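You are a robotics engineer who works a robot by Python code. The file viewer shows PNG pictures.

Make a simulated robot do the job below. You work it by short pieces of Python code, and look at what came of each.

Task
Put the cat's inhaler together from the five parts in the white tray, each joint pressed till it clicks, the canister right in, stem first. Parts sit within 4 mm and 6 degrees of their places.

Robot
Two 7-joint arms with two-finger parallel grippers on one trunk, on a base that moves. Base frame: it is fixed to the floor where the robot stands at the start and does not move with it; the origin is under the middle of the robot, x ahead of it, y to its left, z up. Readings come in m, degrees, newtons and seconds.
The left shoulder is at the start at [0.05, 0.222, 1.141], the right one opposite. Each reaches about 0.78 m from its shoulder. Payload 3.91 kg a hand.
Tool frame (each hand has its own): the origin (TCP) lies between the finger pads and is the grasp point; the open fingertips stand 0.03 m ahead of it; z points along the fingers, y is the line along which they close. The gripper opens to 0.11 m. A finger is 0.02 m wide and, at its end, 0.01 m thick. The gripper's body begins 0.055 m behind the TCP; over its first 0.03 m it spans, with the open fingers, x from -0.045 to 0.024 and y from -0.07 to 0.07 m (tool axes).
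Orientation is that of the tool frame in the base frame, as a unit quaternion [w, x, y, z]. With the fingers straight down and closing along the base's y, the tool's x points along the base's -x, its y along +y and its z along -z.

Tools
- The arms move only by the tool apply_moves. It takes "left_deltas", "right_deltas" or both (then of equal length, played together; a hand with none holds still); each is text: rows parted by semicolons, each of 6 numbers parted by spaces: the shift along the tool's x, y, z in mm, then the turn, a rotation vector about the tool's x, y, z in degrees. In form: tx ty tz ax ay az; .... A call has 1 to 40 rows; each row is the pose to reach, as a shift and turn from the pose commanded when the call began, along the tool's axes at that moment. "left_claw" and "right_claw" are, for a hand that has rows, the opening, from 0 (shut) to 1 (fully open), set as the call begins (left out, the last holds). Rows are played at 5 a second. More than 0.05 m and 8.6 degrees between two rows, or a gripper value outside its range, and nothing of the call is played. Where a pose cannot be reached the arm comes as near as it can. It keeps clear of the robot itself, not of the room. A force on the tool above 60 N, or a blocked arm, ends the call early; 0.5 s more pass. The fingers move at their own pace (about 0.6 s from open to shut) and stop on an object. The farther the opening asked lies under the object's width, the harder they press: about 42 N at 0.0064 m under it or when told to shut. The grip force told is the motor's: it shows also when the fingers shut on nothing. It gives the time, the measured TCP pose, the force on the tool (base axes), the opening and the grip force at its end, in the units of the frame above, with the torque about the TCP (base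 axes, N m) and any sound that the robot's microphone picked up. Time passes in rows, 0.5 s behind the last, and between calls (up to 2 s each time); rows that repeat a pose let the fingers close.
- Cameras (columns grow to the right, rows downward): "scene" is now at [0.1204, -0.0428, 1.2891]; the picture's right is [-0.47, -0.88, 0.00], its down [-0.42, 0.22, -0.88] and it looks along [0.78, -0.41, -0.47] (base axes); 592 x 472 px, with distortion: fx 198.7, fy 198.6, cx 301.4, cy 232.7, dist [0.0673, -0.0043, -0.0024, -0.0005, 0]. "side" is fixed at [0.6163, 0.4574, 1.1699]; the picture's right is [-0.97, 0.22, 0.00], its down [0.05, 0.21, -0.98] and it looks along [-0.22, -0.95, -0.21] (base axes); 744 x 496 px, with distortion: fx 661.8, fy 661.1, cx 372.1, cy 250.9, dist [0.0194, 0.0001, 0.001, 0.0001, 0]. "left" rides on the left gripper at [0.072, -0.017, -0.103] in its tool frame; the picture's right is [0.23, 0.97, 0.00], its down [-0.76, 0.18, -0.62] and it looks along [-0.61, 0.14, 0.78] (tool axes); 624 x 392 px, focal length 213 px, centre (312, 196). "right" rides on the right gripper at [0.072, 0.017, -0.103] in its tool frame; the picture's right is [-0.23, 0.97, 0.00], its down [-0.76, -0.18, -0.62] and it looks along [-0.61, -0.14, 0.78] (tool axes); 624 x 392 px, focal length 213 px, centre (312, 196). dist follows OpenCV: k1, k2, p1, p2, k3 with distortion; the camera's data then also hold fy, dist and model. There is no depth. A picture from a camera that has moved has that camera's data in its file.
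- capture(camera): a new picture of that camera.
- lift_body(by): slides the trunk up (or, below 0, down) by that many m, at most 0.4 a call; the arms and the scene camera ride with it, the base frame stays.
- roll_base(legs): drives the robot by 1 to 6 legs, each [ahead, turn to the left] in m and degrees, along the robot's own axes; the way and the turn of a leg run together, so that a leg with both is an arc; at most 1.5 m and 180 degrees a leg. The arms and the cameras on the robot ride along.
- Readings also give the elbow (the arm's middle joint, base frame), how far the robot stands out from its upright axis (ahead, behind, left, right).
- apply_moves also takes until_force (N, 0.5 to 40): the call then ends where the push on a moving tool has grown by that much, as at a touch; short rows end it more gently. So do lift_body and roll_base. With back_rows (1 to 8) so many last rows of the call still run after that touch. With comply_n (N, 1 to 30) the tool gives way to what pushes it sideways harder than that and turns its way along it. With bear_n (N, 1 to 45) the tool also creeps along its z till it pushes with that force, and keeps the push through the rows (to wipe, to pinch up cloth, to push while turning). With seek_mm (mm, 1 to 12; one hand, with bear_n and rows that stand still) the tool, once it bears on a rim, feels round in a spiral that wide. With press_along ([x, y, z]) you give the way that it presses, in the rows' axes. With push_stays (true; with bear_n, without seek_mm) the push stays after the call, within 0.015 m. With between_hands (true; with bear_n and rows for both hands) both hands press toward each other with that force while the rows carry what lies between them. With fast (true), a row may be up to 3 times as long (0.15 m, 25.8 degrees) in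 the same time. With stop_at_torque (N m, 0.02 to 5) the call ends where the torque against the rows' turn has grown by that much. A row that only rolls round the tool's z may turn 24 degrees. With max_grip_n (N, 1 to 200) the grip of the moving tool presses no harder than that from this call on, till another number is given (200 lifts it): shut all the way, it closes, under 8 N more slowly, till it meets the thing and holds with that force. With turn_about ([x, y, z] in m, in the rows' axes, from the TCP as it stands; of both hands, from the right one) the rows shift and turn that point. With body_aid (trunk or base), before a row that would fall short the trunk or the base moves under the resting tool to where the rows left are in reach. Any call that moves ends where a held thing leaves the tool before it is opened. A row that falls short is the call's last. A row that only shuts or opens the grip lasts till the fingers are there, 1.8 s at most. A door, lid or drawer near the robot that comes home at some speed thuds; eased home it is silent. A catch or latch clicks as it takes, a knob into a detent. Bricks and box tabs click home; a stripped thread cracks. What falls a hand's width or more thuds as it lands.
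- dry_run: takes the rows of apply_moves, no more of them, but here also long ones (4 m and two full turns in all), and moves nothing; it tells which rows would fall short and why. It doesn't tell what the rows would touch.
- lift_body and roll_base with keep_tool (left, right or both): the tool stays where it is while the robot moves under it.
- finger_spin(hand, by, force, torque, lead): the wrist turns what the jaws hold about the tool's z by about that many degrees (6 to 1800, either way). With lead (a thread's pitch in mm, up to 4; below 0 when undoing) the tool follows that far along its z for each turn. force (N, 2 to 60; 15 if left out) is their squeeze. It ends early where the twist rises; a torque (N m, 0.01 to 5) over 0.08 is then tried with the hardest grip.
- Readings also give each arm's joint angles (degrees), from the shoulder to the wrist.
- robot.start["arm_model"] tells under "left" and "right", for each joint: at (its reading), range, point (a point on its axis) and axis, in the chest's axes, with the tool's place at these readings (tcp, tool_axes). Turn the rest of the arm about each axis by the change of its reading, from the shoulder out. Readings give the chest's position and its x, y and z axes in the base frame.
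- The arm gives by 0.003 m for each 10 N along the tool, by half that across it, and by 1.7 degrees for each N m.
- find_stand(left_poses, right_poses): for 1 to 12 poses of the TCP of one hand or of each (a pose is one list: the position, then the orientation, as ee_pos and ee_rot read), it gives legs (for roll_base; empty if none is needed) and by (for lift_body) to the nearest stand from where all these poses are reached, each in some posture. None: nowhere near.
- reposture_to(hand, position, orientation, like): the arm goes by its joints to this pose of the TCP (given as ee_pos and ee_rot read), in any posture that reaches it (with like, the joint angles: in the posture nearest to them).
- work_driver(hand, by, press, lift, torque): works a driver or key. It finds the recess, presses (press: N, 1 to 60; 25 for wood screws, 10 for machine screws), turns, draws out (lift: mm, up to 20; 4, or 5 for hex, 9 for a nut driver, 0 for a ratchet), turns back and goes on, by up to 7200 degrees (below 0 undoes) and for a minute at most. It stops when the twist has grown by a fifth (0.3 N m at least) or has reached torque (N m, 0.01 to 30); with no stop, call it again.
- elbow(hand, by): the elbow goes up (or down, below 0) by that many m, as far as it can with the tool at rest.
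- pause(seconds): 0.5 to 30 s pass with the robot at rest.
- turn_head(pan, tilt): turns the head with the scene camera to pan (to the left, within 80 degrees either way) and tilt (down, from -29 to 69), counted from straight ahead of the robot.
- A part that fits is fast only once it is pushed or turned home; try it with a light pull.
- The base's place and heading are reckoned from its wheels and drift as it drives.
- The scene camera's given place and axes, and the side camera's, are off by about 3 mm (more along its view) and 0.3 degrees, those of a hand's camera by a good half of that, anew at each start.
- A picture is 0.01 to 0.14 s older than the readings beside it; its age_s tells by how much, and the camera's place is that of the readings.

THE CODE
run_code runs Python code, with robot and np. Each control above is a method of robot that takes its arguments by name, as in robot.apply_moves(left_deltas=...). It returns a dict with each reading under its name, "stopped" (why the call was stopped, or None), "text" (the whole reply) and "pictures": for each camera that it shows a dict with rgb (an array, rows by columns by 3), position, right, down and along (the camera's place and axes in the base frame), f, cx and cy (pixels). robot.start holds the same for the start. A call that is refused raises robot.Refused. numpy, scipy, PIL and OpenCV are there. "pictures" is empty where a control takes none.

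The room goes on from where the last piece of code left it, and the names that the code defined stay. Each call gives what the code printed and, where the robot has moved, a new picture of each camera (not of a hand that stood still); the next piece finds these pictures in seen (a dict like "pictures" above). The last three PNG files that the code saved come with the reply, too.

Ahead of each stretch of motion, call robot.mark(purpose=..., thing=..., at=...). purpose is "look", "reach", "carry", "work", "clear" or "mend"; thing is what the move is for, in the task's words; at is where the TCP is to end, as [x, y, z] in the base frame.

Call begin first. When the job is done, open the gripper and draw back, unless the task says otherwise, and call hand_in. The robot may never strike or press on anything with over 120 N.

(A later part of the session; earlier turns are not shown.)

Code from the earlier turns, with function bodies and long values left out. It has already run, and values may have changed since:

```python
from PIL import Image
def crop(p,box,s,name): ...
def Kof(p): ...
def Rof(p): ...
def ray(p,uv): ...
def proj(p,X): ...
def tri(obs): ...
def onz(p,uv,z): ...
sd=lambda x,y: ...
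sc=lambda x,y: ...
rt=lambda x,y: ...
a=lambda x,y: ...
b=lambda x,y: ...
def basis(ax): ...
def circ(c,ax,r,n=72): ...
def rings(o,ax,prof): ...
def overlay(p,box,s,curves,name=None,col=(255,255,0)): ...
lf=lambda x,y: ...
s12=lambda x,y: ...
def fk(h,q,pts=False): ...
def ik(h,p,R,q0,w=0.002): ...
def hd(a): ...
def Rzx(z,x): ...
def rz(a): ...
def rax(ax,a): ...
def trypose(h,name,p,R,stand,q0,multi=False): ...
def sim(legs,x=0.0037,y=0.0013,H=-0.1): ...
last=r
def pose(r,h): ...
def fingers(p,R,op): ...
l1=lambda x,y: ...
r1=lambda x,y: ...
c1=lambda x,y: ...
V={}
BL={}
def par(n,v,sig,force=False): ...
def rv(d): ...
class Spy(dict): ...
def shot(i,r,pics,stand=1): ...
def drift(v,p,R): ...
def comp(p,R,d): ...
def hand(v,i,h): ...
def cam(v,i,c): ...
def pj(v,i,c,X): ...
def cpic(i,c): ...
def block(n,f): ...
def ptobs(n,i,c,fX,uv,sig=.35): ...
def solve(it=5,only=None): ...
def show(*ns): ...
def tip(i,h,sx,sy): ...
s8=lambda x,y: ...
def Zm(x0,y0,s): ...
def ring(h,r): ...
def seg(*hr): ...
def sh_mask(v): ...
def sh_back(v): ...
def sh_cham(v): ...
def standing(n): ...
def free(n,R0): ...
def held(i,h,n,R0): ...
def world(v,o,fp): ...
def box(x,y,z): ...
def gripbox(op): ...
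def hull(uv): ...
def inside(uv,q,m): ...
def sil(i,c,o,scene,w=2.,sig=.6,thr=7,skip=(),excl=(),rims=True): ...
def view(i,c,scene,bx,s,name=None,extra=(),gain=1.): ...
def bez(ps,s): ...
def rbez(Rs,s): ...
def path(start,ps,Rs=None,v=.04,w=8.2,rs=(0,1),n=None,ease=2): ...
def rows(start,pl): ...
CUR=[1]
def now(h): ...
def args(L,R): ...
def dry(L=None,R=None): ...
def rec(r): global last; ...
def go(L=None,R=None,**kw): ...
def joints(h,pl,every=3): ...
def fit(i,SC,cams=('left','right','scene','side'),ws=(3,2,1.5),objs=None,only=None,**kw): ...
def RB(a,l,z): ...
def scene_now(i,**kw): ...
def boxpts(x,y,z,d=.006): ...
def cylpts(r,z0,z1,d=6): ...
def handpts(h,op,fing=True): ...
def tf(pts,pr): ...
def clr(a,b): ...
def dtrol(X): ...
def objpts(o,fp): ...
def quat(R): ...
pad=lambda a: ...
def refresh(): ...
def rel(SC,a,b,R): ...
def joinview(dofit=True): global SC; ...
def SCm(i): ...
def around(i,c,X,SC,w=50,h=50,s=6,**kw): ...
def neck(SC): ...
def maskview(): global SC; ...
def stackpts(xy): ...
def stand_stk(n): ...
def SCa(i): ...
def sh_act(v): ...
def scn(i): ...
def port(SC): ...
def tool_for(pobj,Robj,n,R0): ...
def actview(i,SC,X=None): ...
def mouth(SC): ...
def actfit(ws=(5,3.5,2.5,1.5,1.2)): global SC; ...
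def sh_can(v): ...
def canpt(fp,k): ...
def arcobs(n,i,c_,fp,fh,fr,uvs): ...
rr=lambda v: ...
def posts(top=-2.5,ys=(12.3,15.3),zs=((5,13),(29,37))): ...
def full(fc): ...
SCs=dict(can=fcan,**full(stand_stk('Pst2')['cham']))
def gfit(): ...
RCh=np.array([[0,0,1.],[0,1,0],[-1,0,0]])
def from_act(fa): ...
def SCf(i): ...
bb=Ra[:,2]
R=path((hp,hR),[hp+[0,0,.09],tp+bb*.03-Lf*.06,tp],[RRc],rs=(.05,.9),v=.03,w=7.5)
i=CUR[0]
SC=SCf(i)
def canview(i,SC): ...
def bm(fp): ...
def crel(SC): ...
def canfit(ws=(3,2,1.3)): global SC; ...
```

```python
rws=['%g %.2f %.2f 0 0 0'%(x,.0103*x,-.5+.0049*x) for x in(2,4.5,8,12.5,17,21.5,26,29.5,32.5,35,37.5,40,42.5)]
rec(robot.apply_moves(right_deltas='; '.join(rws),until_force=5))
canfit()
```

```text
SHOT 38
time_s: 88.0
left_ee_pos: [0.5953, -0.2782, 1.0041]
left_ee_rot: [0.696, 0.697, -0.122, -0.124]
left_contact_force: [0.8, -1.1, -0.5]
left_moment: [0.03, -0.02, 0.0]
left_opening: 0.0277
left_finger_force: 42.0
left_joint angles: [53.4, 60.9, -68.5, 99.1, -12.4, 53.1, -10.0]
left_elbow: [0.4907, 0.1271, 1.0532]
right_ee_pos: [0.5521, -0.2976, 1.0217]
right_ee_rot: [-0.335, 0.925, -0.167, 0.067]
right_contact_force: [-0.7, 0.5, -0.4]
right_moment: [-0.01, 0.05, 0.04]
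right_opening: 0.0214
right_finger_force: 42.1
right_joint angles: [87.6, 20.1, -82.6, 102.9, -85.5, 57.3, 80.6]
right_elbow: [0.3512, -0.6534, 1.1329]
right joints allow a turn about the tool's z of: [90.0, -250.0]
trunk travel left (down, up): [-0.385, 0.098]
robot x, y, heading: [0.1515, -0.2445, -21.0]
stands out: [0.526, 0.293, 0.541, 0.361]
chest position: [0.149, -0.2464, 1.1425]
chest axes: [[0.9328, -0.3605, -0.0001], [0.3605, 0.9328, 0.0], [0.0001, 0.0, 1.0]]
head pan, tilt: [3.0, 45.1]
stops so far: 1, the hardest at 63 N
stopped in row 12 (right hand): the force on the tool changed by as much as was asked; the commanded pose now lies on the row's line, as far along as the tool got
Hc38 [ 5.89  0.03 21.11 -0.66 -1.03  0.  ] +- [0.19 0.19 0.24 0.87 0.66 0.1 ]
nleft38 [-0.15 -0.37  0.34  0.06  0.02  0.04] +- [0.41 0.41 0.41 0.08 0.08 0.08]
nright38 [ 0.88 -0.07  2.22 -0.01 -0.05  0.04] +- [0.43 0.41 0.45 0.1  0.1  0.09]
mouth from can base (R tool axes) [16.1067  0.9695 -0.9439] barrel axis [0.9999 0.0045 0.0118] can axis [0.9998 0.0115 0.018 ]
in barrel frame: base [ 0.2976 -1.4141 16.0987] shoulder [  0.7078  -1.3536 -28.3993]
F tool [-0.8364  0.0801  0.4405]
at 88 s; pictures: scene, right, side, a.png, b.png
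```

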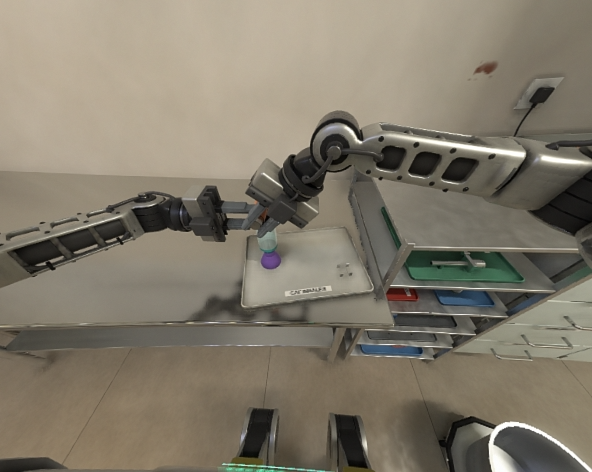

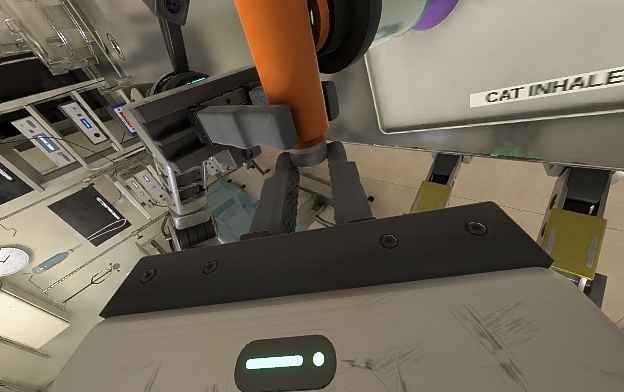

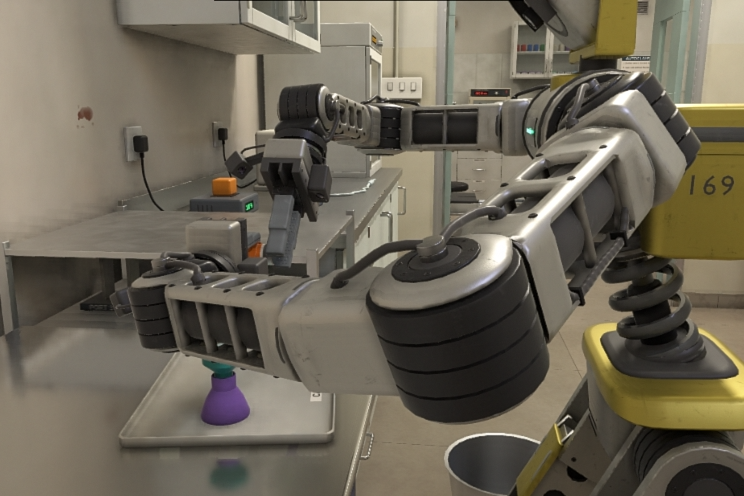

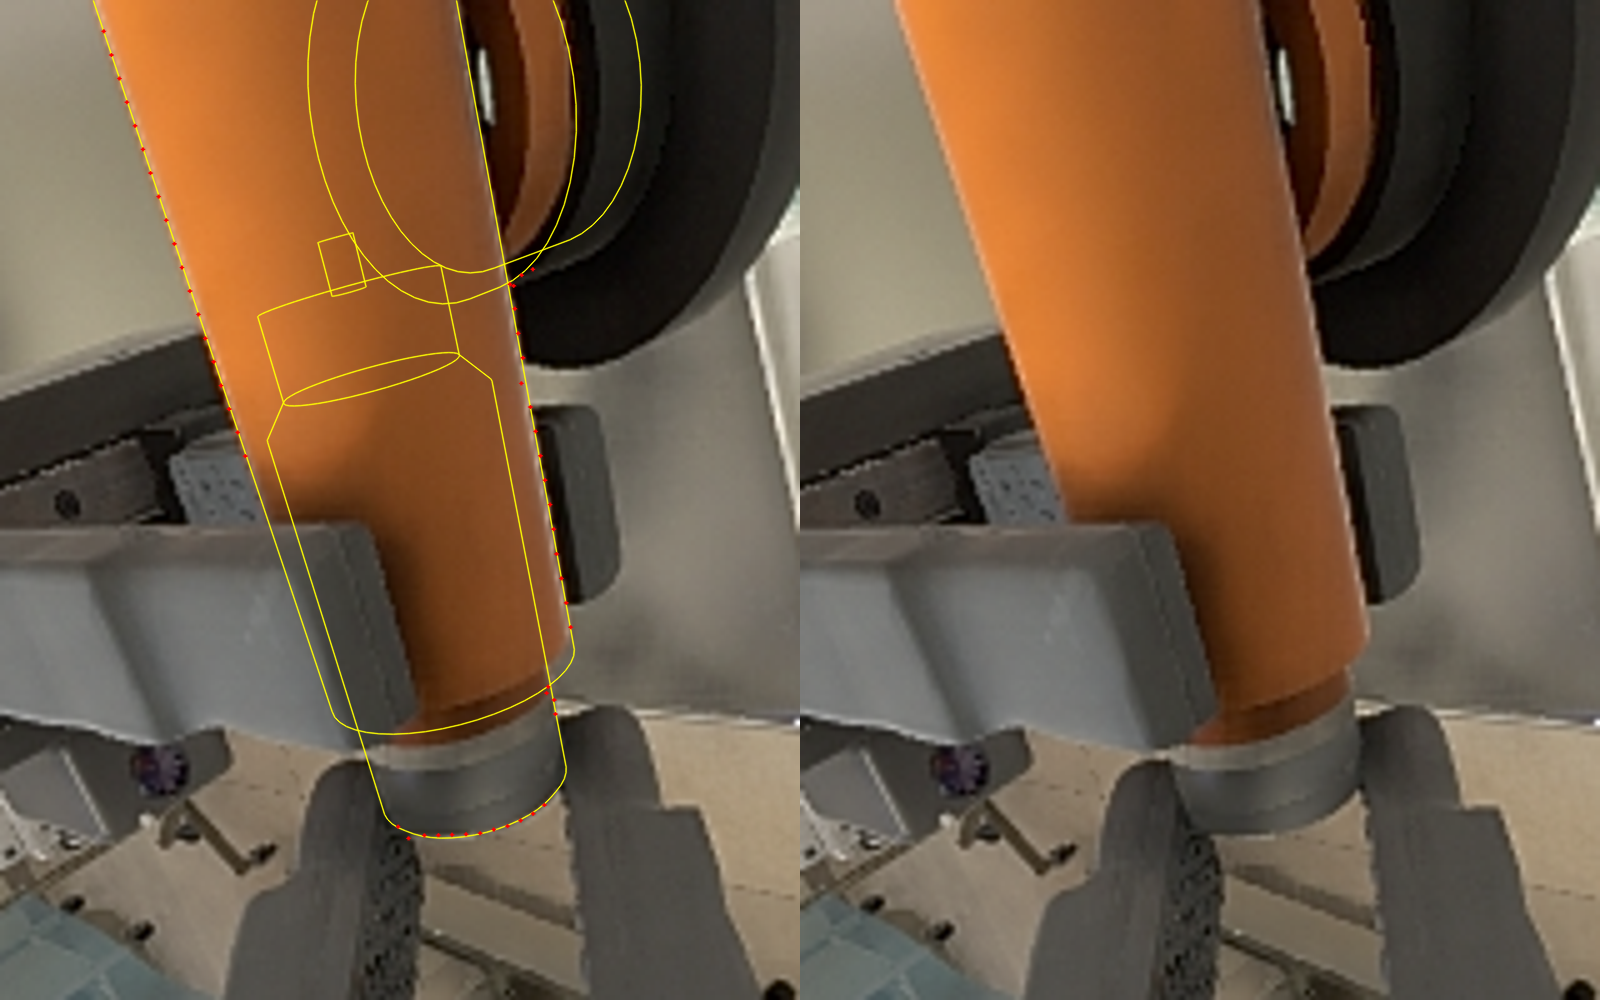

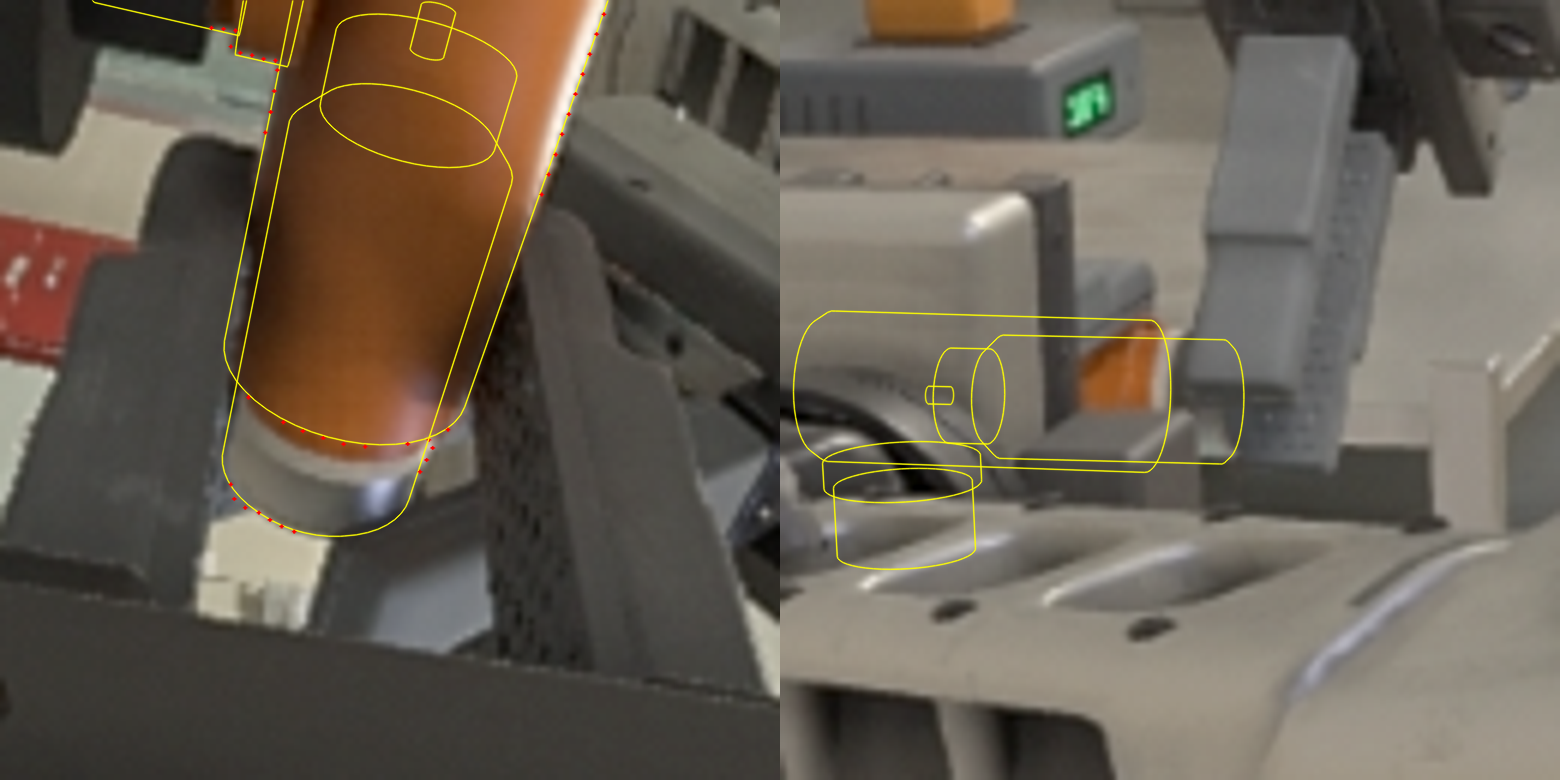

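```python
k=np.arange(1,7)
rec(robot.apply_moves(right_deltas='; '.join('%.2f 0 0 0 0 0'%(x*1.25) for x in k),left_deltas='; '.join('%.2f 0 0 0 0 0'%(-x) for x in k),until_force=13))
i=CUR[0]
Image.fromarray(np.vstack([np.hstack([view(j,'right',{},(265,110,355,180),8,gain=1.3),view(j,'left',{},(265,160,355,230),8,gain=1.3)]) for j in(38,i)])).save('a.png')
```

```text
SHOT 39
time_s: 89.8
left_ee_pos: [0.5953, -0.2777, 1.0041]
left_ee_rot: [0.696, 0.698, -0.116, -0.121]
left_contact_force: [0.5, -1.5, -0.2]
left_moment: [0.0, -0.02, 0.0]
left_opening: 0.0277
left_finger_force: 41.7
left_joint angles: [53.1, 61.3, -68.3, 99.6, -12.4, 52.3, -10.0]
left_elbow: [0.492, 0.1288, 1.0542]
right_ee_pos: [0.5523, -0.2978, 1.0215]
right_ee_rot: [-0.335, 0.926, -0.162, 0.065]
right_contact_force: [0.3, 1.7, -1.0]
right_moment: [0.0, 0.03, 0.05]
right_opening: 0.0214
right_finger_force: 41.8
right_joint angles: [87.3, 20.1, -82.3, 102.6, -84.9, 57.6, 79.6]
right_elbow: [0.3551, -0.6496, 1.1311]
left joints allow a turn about the tool's z of: [200.0, -220.0]
right joints allow a turn about the tool's z of: [90.0, -250.0]
trunk travel left (down, up): [-0.385, 0.098]
robot x, y, heading: [0.1515, -0.2445, -21.0]
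stands out: [0.525, 0.293, 0.543, 0.361]
chest position: [0.149, -0.2463, 1.1425]
chest axes: [[0.9328, -0.3605, 0.0], [0.3605, 0.9328, -0.0001], [0.0001, 0.0001, 1.0]]
head pan, tilt: [3.0, 45.1]
stops so far: 1, the hardest at 63 N
stopped in row 6 (right hand): the force on the tool changed by as much as was asked; the commanded pose now lies on the row's line, as far along as the tool got
at 90 s; pictures: scene, side, a.png
```

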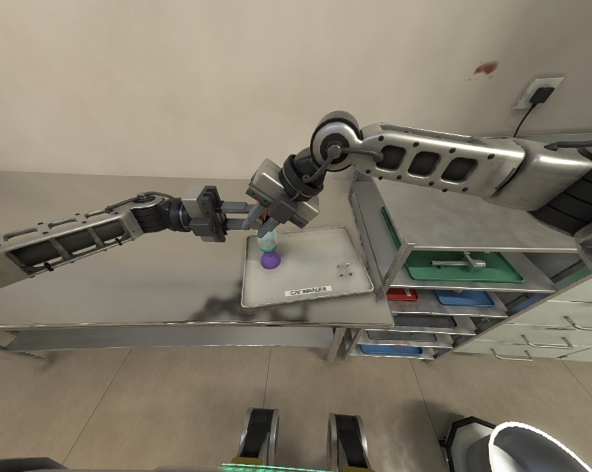

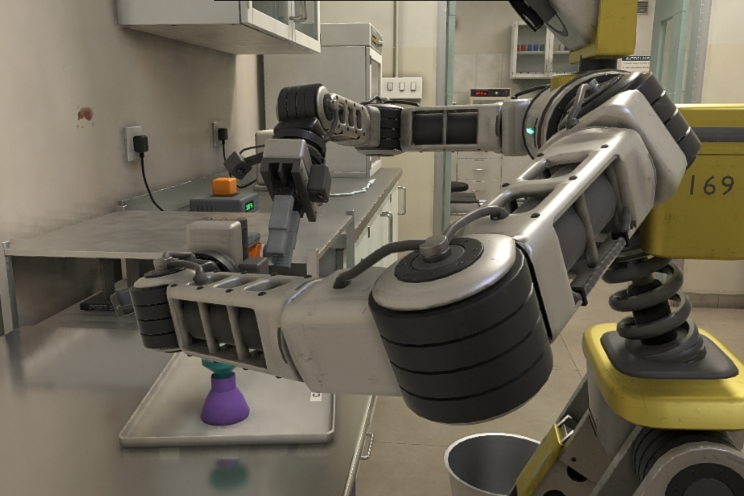

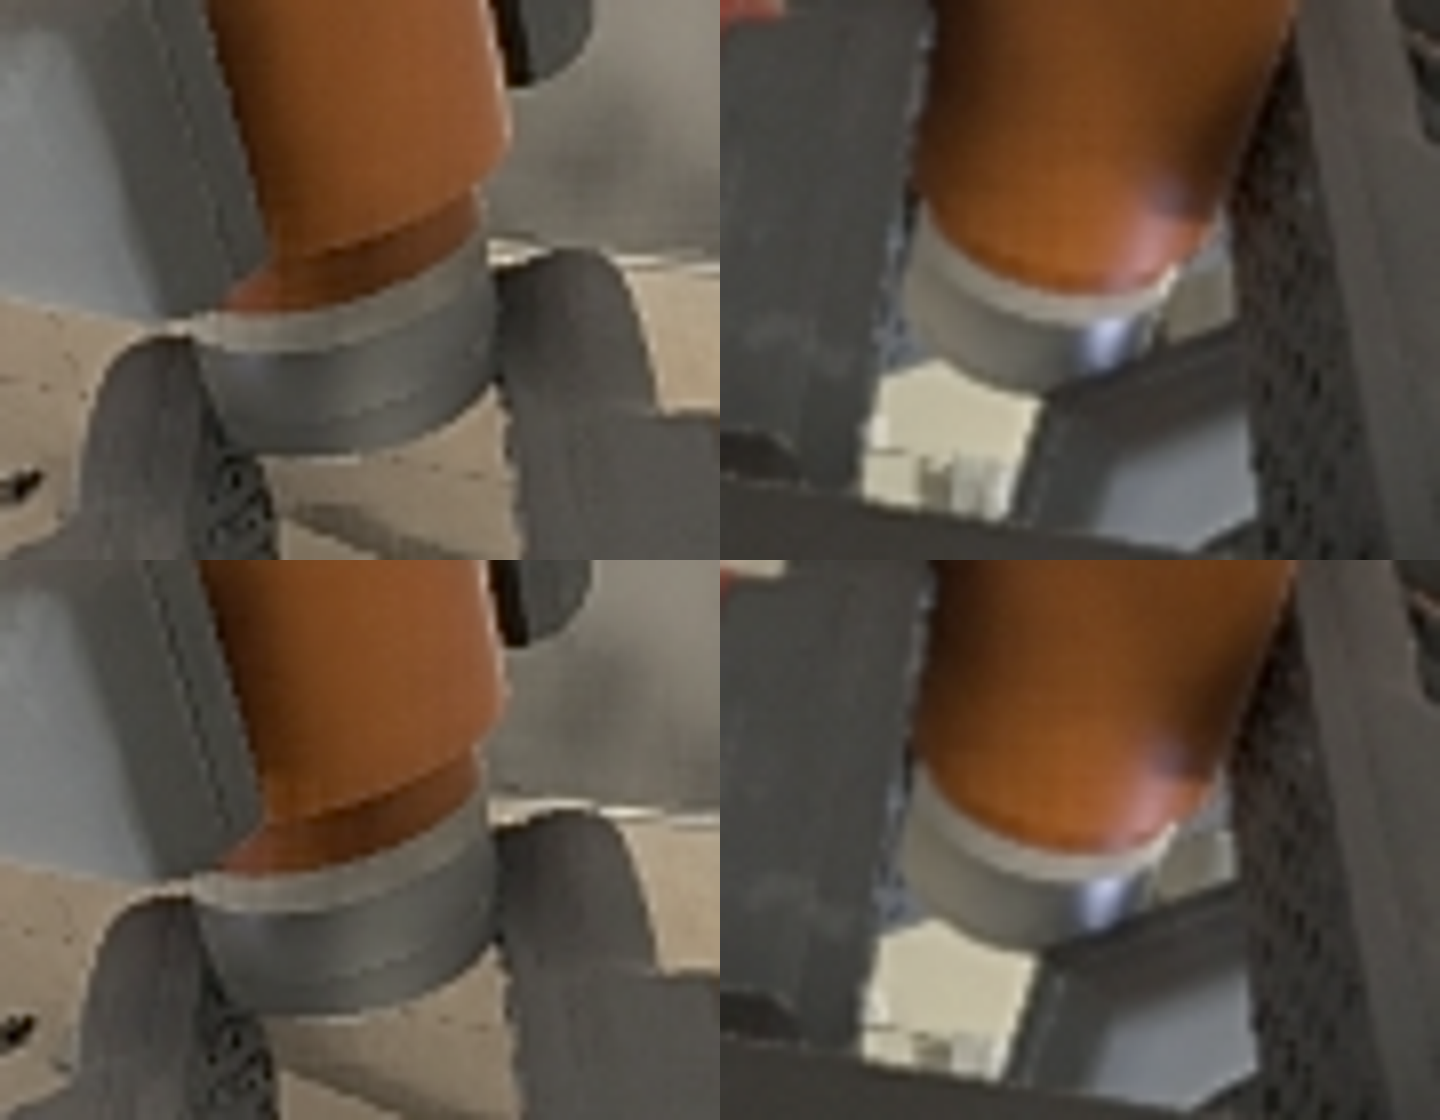

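```python
for k in list(BL):
    if k[0]=='sil' and k[1] in(37,38): del BL[k]
refresh();i=39
par('nleft39',[0,0,0,0,0,0],[.8]*3+[.08]*3,True);par('nright39',[0,0,0,0,0,0],[1]*3+[.1]*3,True)
SC=SCf(39);zr=Zm(265,110,8);zl=Zm(265,160,8)
Y=lambda z,pts,dx=0:[z(x-dx,y-560) for x,y in pts]
arcobs('rim',39,'right',SC['act'],lambda v:v['Sact'][2],lambda v:v['Sact'][0]-.1,Y(zr,[(280,819),(340,808),(400,784),(450,758),(495,725)]))
arcobs('lab0',39,'left',SC['can'],lambda v:v['Lcan'][0],lambda v:11.7,Y(zl,[(935,808),(980,852),(1040,876),(1100,878),(1150,862)],720))
arcobs('lab0',39,'right',SC['can'],lambda v:v['Lcan'][0],lambda v:11.7,Y(zr,[(215,908),(280,912),(350,897),(420,868),(470,830)]))
solve(4,['nleft39','nright39'])
for w in(2,1.3):
    for c_ in('right','left'):
        for o in('act','back','can'): sil(i,c_,o,SC,w=w)
    solve(3,['nleft39','nright39','Hcan'])
show('nleft39','nright39','Hcan');crel(SC)
Image.fromarray(np.hstack([view(i,'right',SC,(215,0,395,200),4.5,gain=1.2),view(i,'left',SC,(220,30,380,230),4.5,gain=1.2)])).save('a.png')
ims=[]
for j,c_,w in[(27,'scene',16),(32,'scene',16),(27,'side',22),(32,'side',22)]:
    S_=SCa(27) if j==27 else SCs
    ims.append(around(j,c_,bm(S_['act'])(V),{},w,w,180/w,gain=2)[:359,:359])
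Image.fromarray(np.hstack(ims)).save('b.png')
```

```text
nleft39 [-0.35 -0.    0.39  0.05  0.04  0.06] +- [0.63 0.61 0.63 0.08 0.08 0.07]
nright39 [ 0.54 -0.45  0.42 -0.08 -0.03  0.1 ] +- [0.63 0.62 0.63 0.1  0.09 0.09]
Hcan [ 5.84  0.16 21.19 -0.66 -0.73  0.  ] +- [0.06 0.1  0.22 0.15 0.37 0.1 ]
mouth from can base (R tool axes) [17.5968  0.2463  0.5157] barrel axis [0.9999 0.0006 0.0137] can axis [0.9999 0.0115 0.0127]
in barrel frame: base [-0.3615 -0.0052 17.6024] shoulder [ -0.0864   0.3918 -26.895 ]
at 90 s; pictures: a.png, b.png
```

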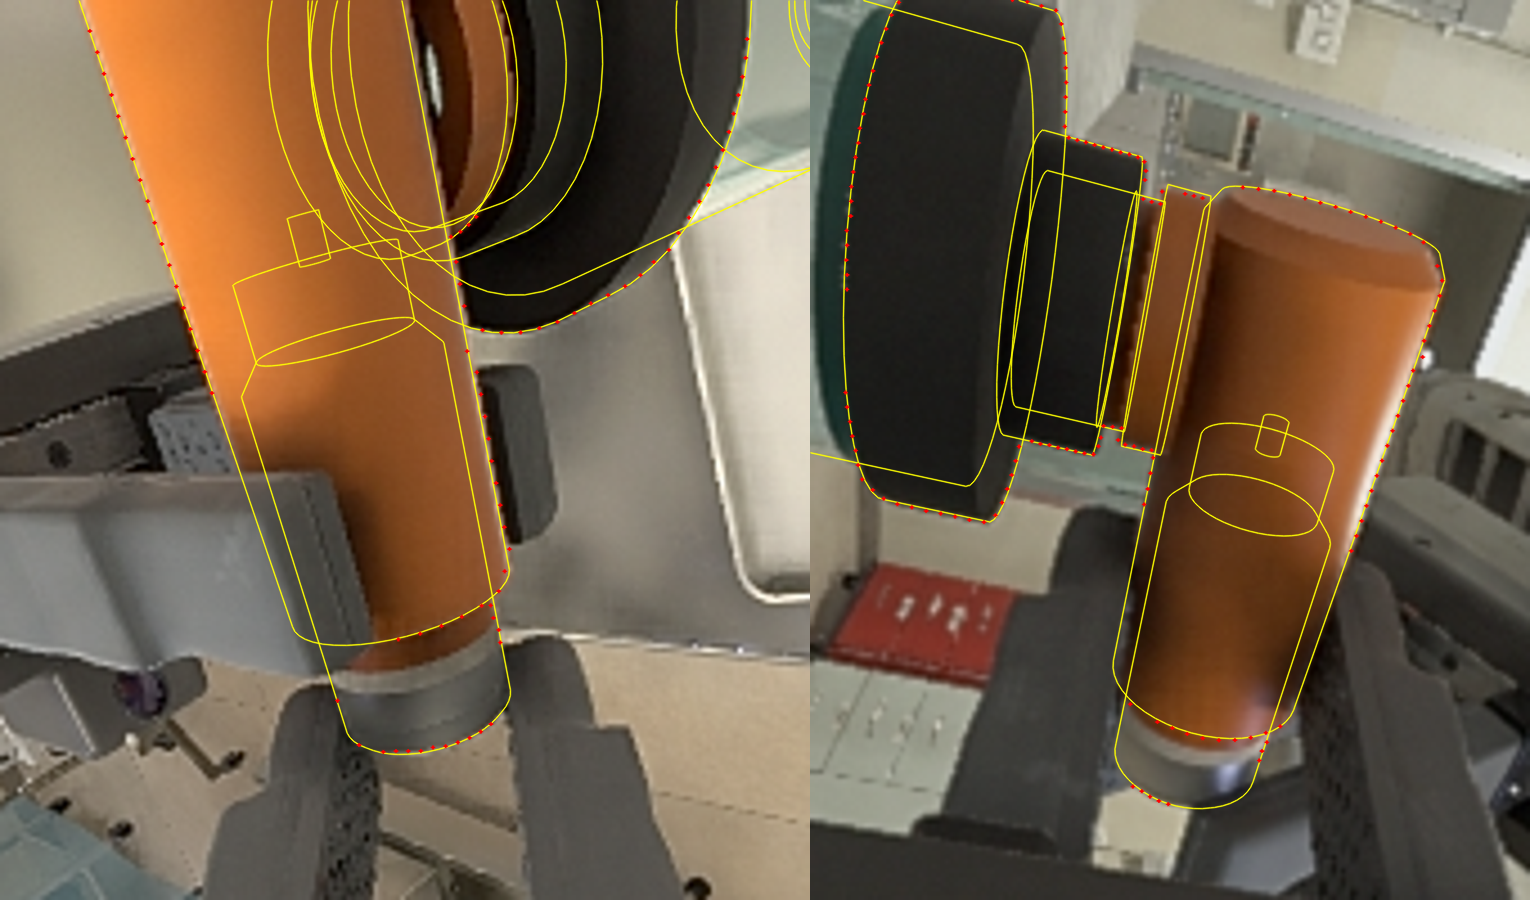

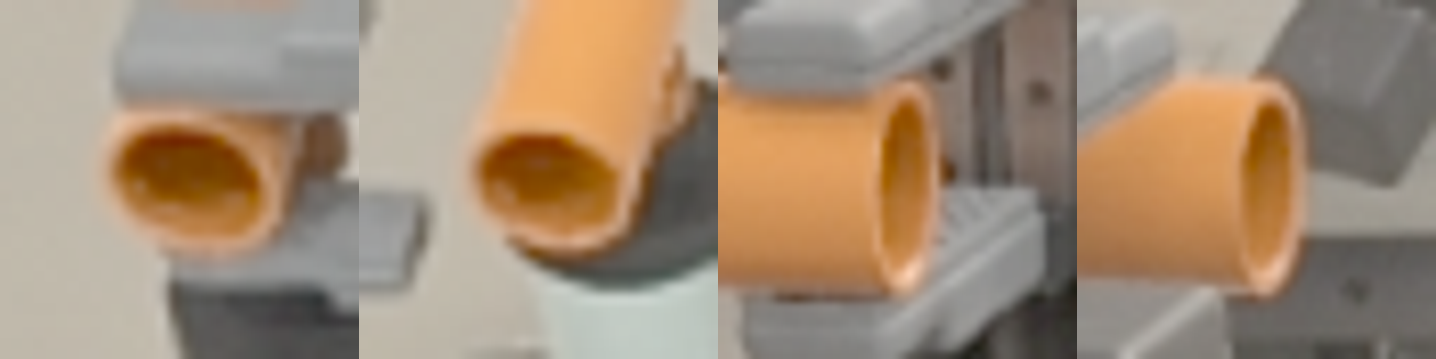

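```python
k=np.array([2,4,5,6,7])
rec(robot.apply_moves(right_deltas='; '.join('%.2f 0 0 0 0 0'%(x*1.25) for x in k),left_deltas='; '.join('%.2f 0 0 0 0 0'%(-x) for x in k)))
i=CUR[0]
Image.fromarray(np.vstack([np.hstack([view(j,'right',{},(265,110,355,180),8,gain=1.3),view(j,'left',{},(265,160,355,230),8,gain=1.3)]) for j in(39,i)])).save('a.png')
```

```text
SHOT 40
time_s: 91.2
left_ee_pos: [0.5952, -0.2771, 1.0062]
left_ee_rot: [0.695, 0.7, -0.112, -0.116]
left_contact_force: [15.9, -6.4, 0.3]
left_moment: [0.04, 0.08, 0.3]
left_opening: 0.0277
left_finger_force: 42.2
left_joint angles: [52.9, 61.9, -68.1, 100.4, -12.3, 51.3, -9.9]
left_elbow: [0.4894, 0.1342, 1.0533]
right_ee_pos: [0.5539, -0.297, 1.022]
right_ee_rot: [-0.337, 0.926, -0.16, 0.061]
right_contact_force: [-15.4, 6.1, 0.5]
right_moment: [0.09, 0.18, 0.27]
right_opening: 0.0214
right_finger_force: 42.2
right_joint angles: [87.3, 19.7, -82.1, 101.8, -84.0, 58.0, 78.6]
right_elbow: [0.3573, -0.6499, 1.1324]
left joints allow a turn about the tool's z of: [200.0, -220.0]
right joints allow a turn about the tool's z of: [90.0, -250.0]
trunk travel left (down, up): [-0.385, 0.098]
robot x, y, heading: [0.1515, -0.2445, -21.0]
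stands out: [0.523, 0.293, 0.544, 0.359]
chest position: [0.1489, -0.2464, 1.1425]
chest axes: [[0.9328, -0.3605, 0.0], [0.3605, 0.9328, 0.0], [0.0, 0.0, 1.0]]
head pan, tilt: [3.0, 45.1]
stops so far: 1, the hardest at 63 N
at 91 s; pictures: scene, side, a.png
```

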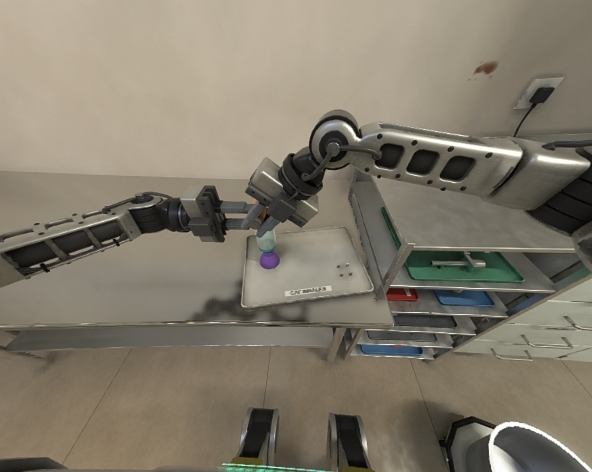

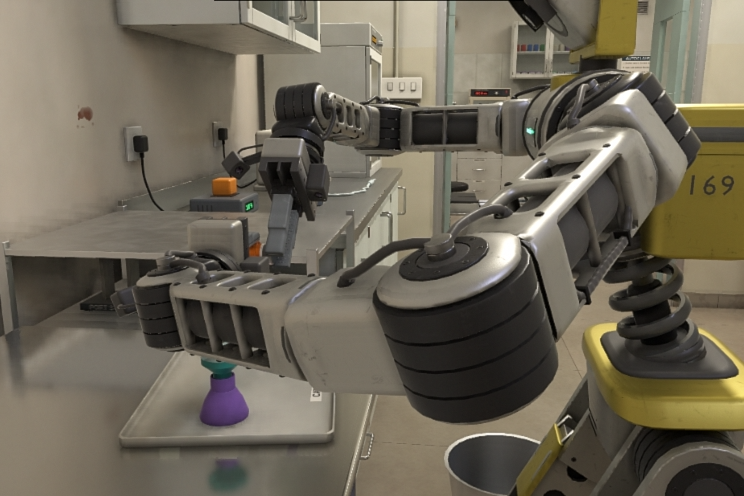

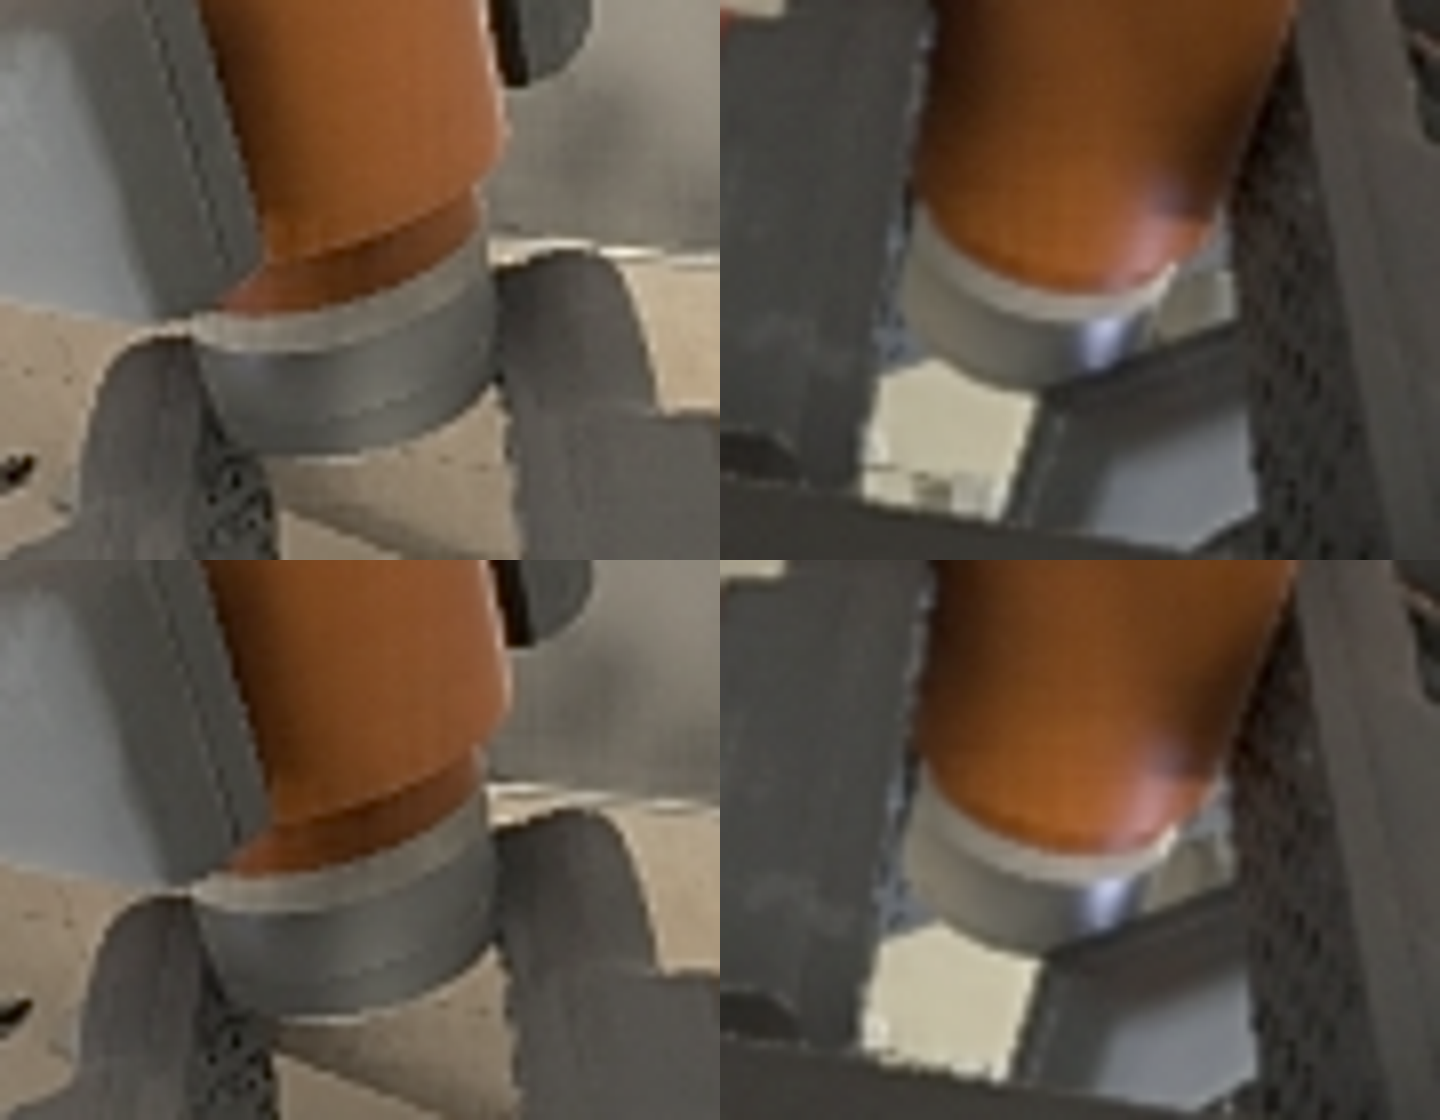

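```python
k=np.array([-3,-6,-7.7,-8.8])
rec(robot.apply_moves(right_deltas='; '.join('%.2f 0 0 0 0 0'%(x*1.25) for x in k),left_deltas='; '.join('%.2f 0 0 0 0 0'%(-x) for x in k)))
i=CUR[0]
Image.fromarray(np.vstack([np.hstack([view(j,'right',{},(265,110,355,180),8,gain=1.3),view(j,'left',{},(265,160,355,230),8,gain=1.3)]) for j in(40,i)])).save('a.png')
```

```text
SHOT 41
time_s: 92.4
left_ee_pos: [0.5974, -0.2791, 1.0053]
left_ee_rot: [0.696, 0.697, -0.12, -0.125]
left_contact_force: [-1.7, -1.2, 0.0]
left_moment: [0.04, 0.04, 0.03]
left_opening: 0.0277
left_finger_force: 41.7
left_joint angles: [53.4, 60.7, -68.3, 98.8, -12.7, 53.2, -9.5]
left_elbow: [0.4915, 0.1256, 1.0519]
right_ee_pos: [0.5508, -0.297, 1.0211]
right_ee_rot: [-0.336, 0.924, -0.167, 0.069]
right_contact_force: [0.3, 0.7, -0.6]
right_moment: [0.05, 0.05, 0.01]
right_opening: 0.0214
right_finger_force: 42.0
right_joint angles: [87.5, 20.2, -82.5, 103.5, -86.0, 57.3, 81.3]
right_elbow: [0.3561, -0.6533, 1.1304]
left joints allow a turn about the tool's z of: [200.0, -220.0]
right joints allow a turn about the tool's z of: [90.0, -250.0]
trunk travel left (down, up): [-0.385, 0.098]
robot x, y, heading: [0.1515, -0.2445, -21.0]
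stands out: [0.528, 0.293, 0.541, 0.362]
chest position: [0.149, -0.2464, 1.1425]
chest axes: [[0.9328, -0.3605, -0.0001], [0.3605, 0.9328, 0.0], [0.0001, 0.0, 1.0]]
head pan, tilt: [3.0, 45.1]
stops so far: 1, the hardest at 63 N
at 92 s; pictures: scene, side, a.png
```

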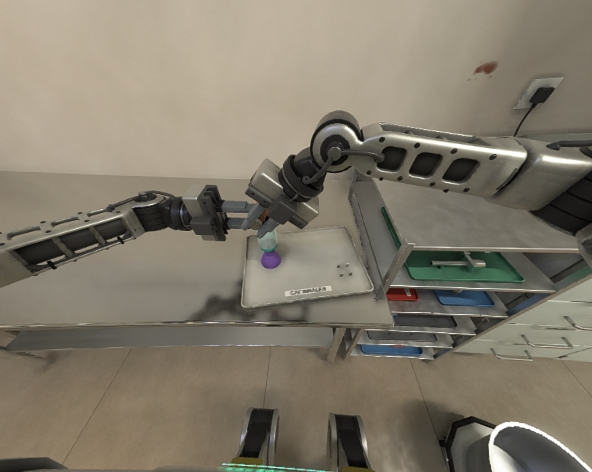

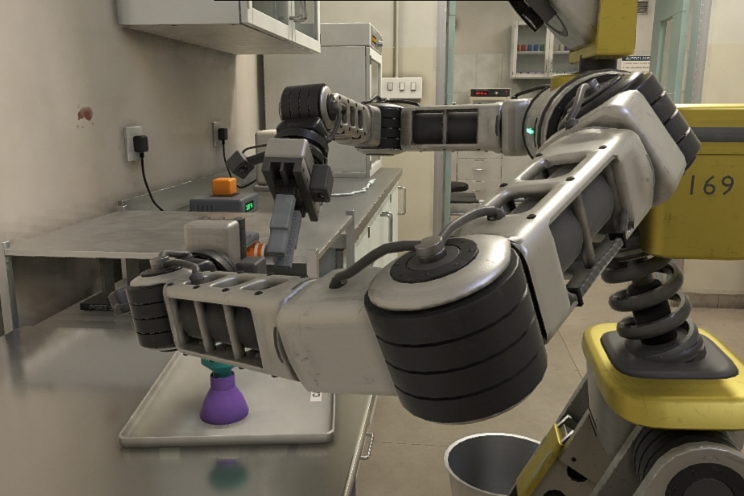

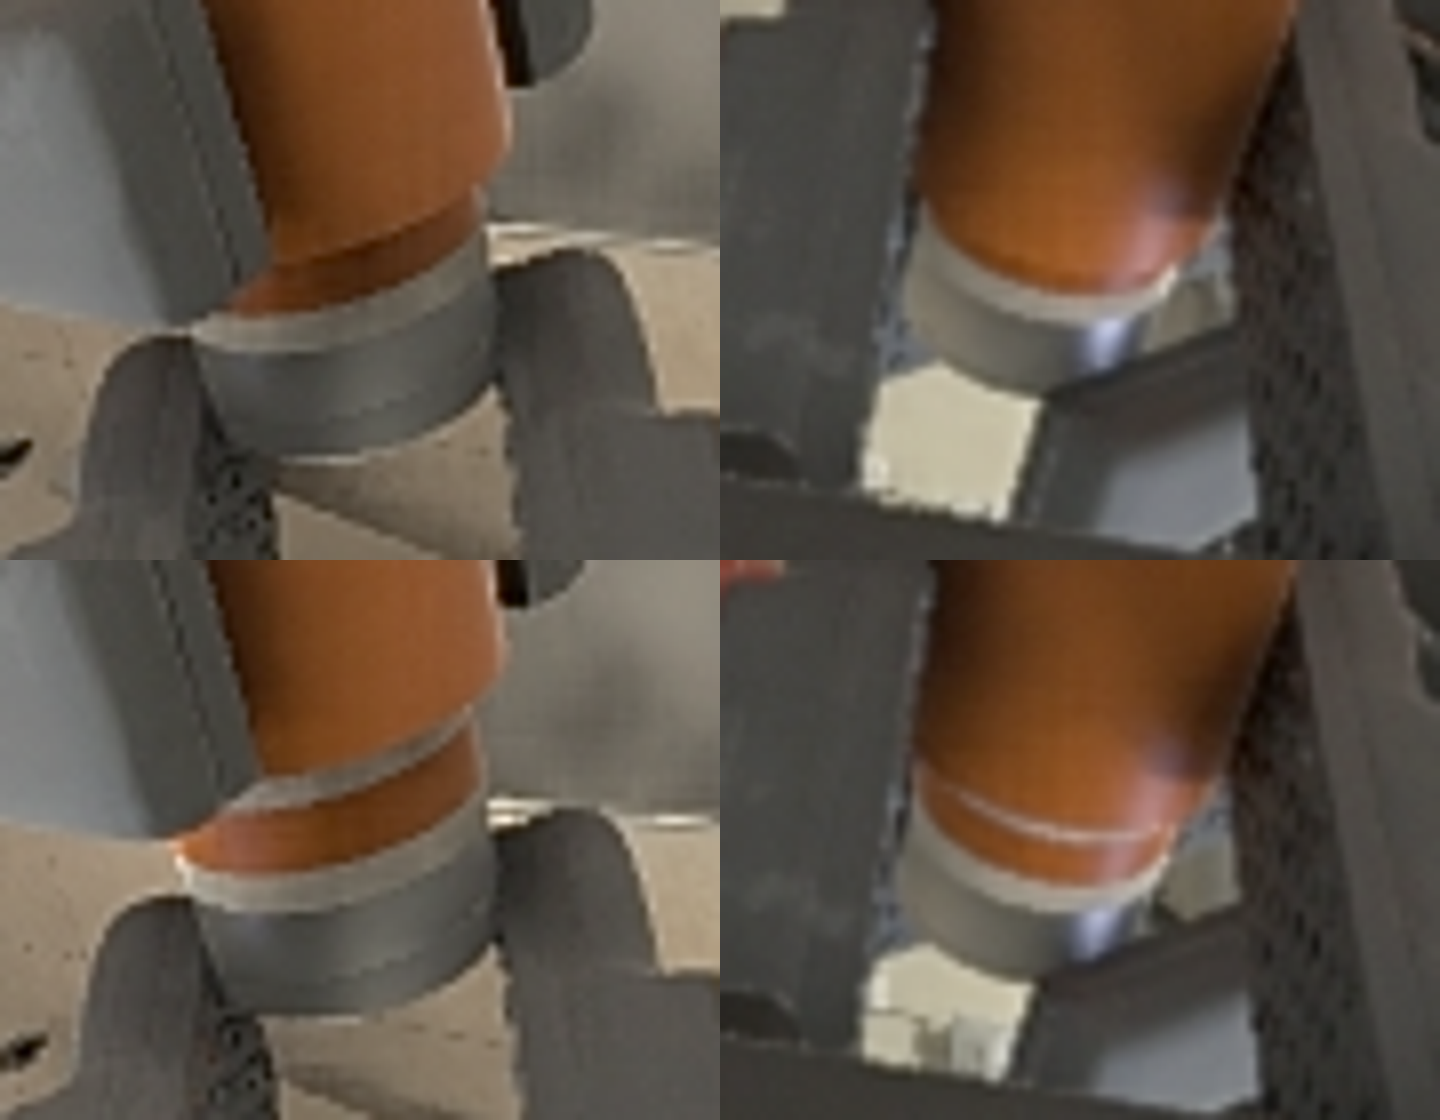

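```python
seq=[(1.5,0,0),(2.8,0,0)]+[(3.2+.08*j,rr_*np.cos(j*np.pi/3),rr_*np.sin(j*np.pi/3)) for j,rr_ in enumerate([1.2,2,2.5,2.5,2.5,2.5,2,1.2,0])]+[(x,0,0) for x in(6,8,10,11.5,13)]
rec(robot.apply_moves(right_deltas='; '.join('%.2f %.2f %.2f 0 0 0'%(x*1.25,y,z) for x,y,z in seq),left_deltas='; '.join('%.2f 0 0 0 0 0'%(-x) for x,y,z in seq)))
i=CUR[0]
Image.fromarray(np.vstack([np.hstack([view(j,'right',{},(265,110,355,180),8,gain=1.3),view(j,'left',{},(265,160,355,230),8,gain=1.3)]) for j in(40,i)])).save('a.png')
```

```text
SHOT 42
time_s: 95.8
left_ee_pos: [0.5965, -0.2751, 1.0052]
left_ee_rot: [0.697, 0.701, -0.105, -0.11]
left_contact_force: [25.7, -10.7, -0.7]
left_moment: [0.02, 0.06, 0.52]
left_opening: 0.0277
left_finger_force: 41.5
left_joint angles: [52.1, 62.5, -67.6, 101.1, -12.0, 50.3, -10.3]
left_elbow: [0.4845, 0.1342, 1.0566]
right_ee_pos: [0.5539, -0.2958, 1.0218]
right_ee_rot: [-0.337, 0.927, -0.156, 0.053]
right_contact_force: [-25.0, 9.6, -0.2]
right_moment: [0.18, 0.41, 0.44]
right_opening: 0.0214
right_finger_force: 41.6
right_joint angles: [86.9, 19.3, -81.7, 100.7, -82.9, 58.6, 77.3]
right_elbow: [0.3539, -0.6474, 1.1327]
left joints allow a turn about the tool's z of: [200.0, -220.0]
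right joints allow a turn about the tool's z of: [180.0, -250.0]
trunk travel left (down, up): [-0.385, 0.098]
robot x, y, heading: [0.1515, -0.2445, -21.0]
stands out: [0.521, 0.293, 0.546, 0.357]
chest position: [0.1489, -0.2464, 1.1425]
chest axes: [[0.9328, -0.3605, -0.0001], [0.3605, 0.9328, 0.0], [0.0001, 0.0, 1.0]]
head pan, tilt: [3.0, 45.1]
stops so far: 1, the hardest at 63 N
at 96 s; pictures: scene, right, left, side, a.png
```

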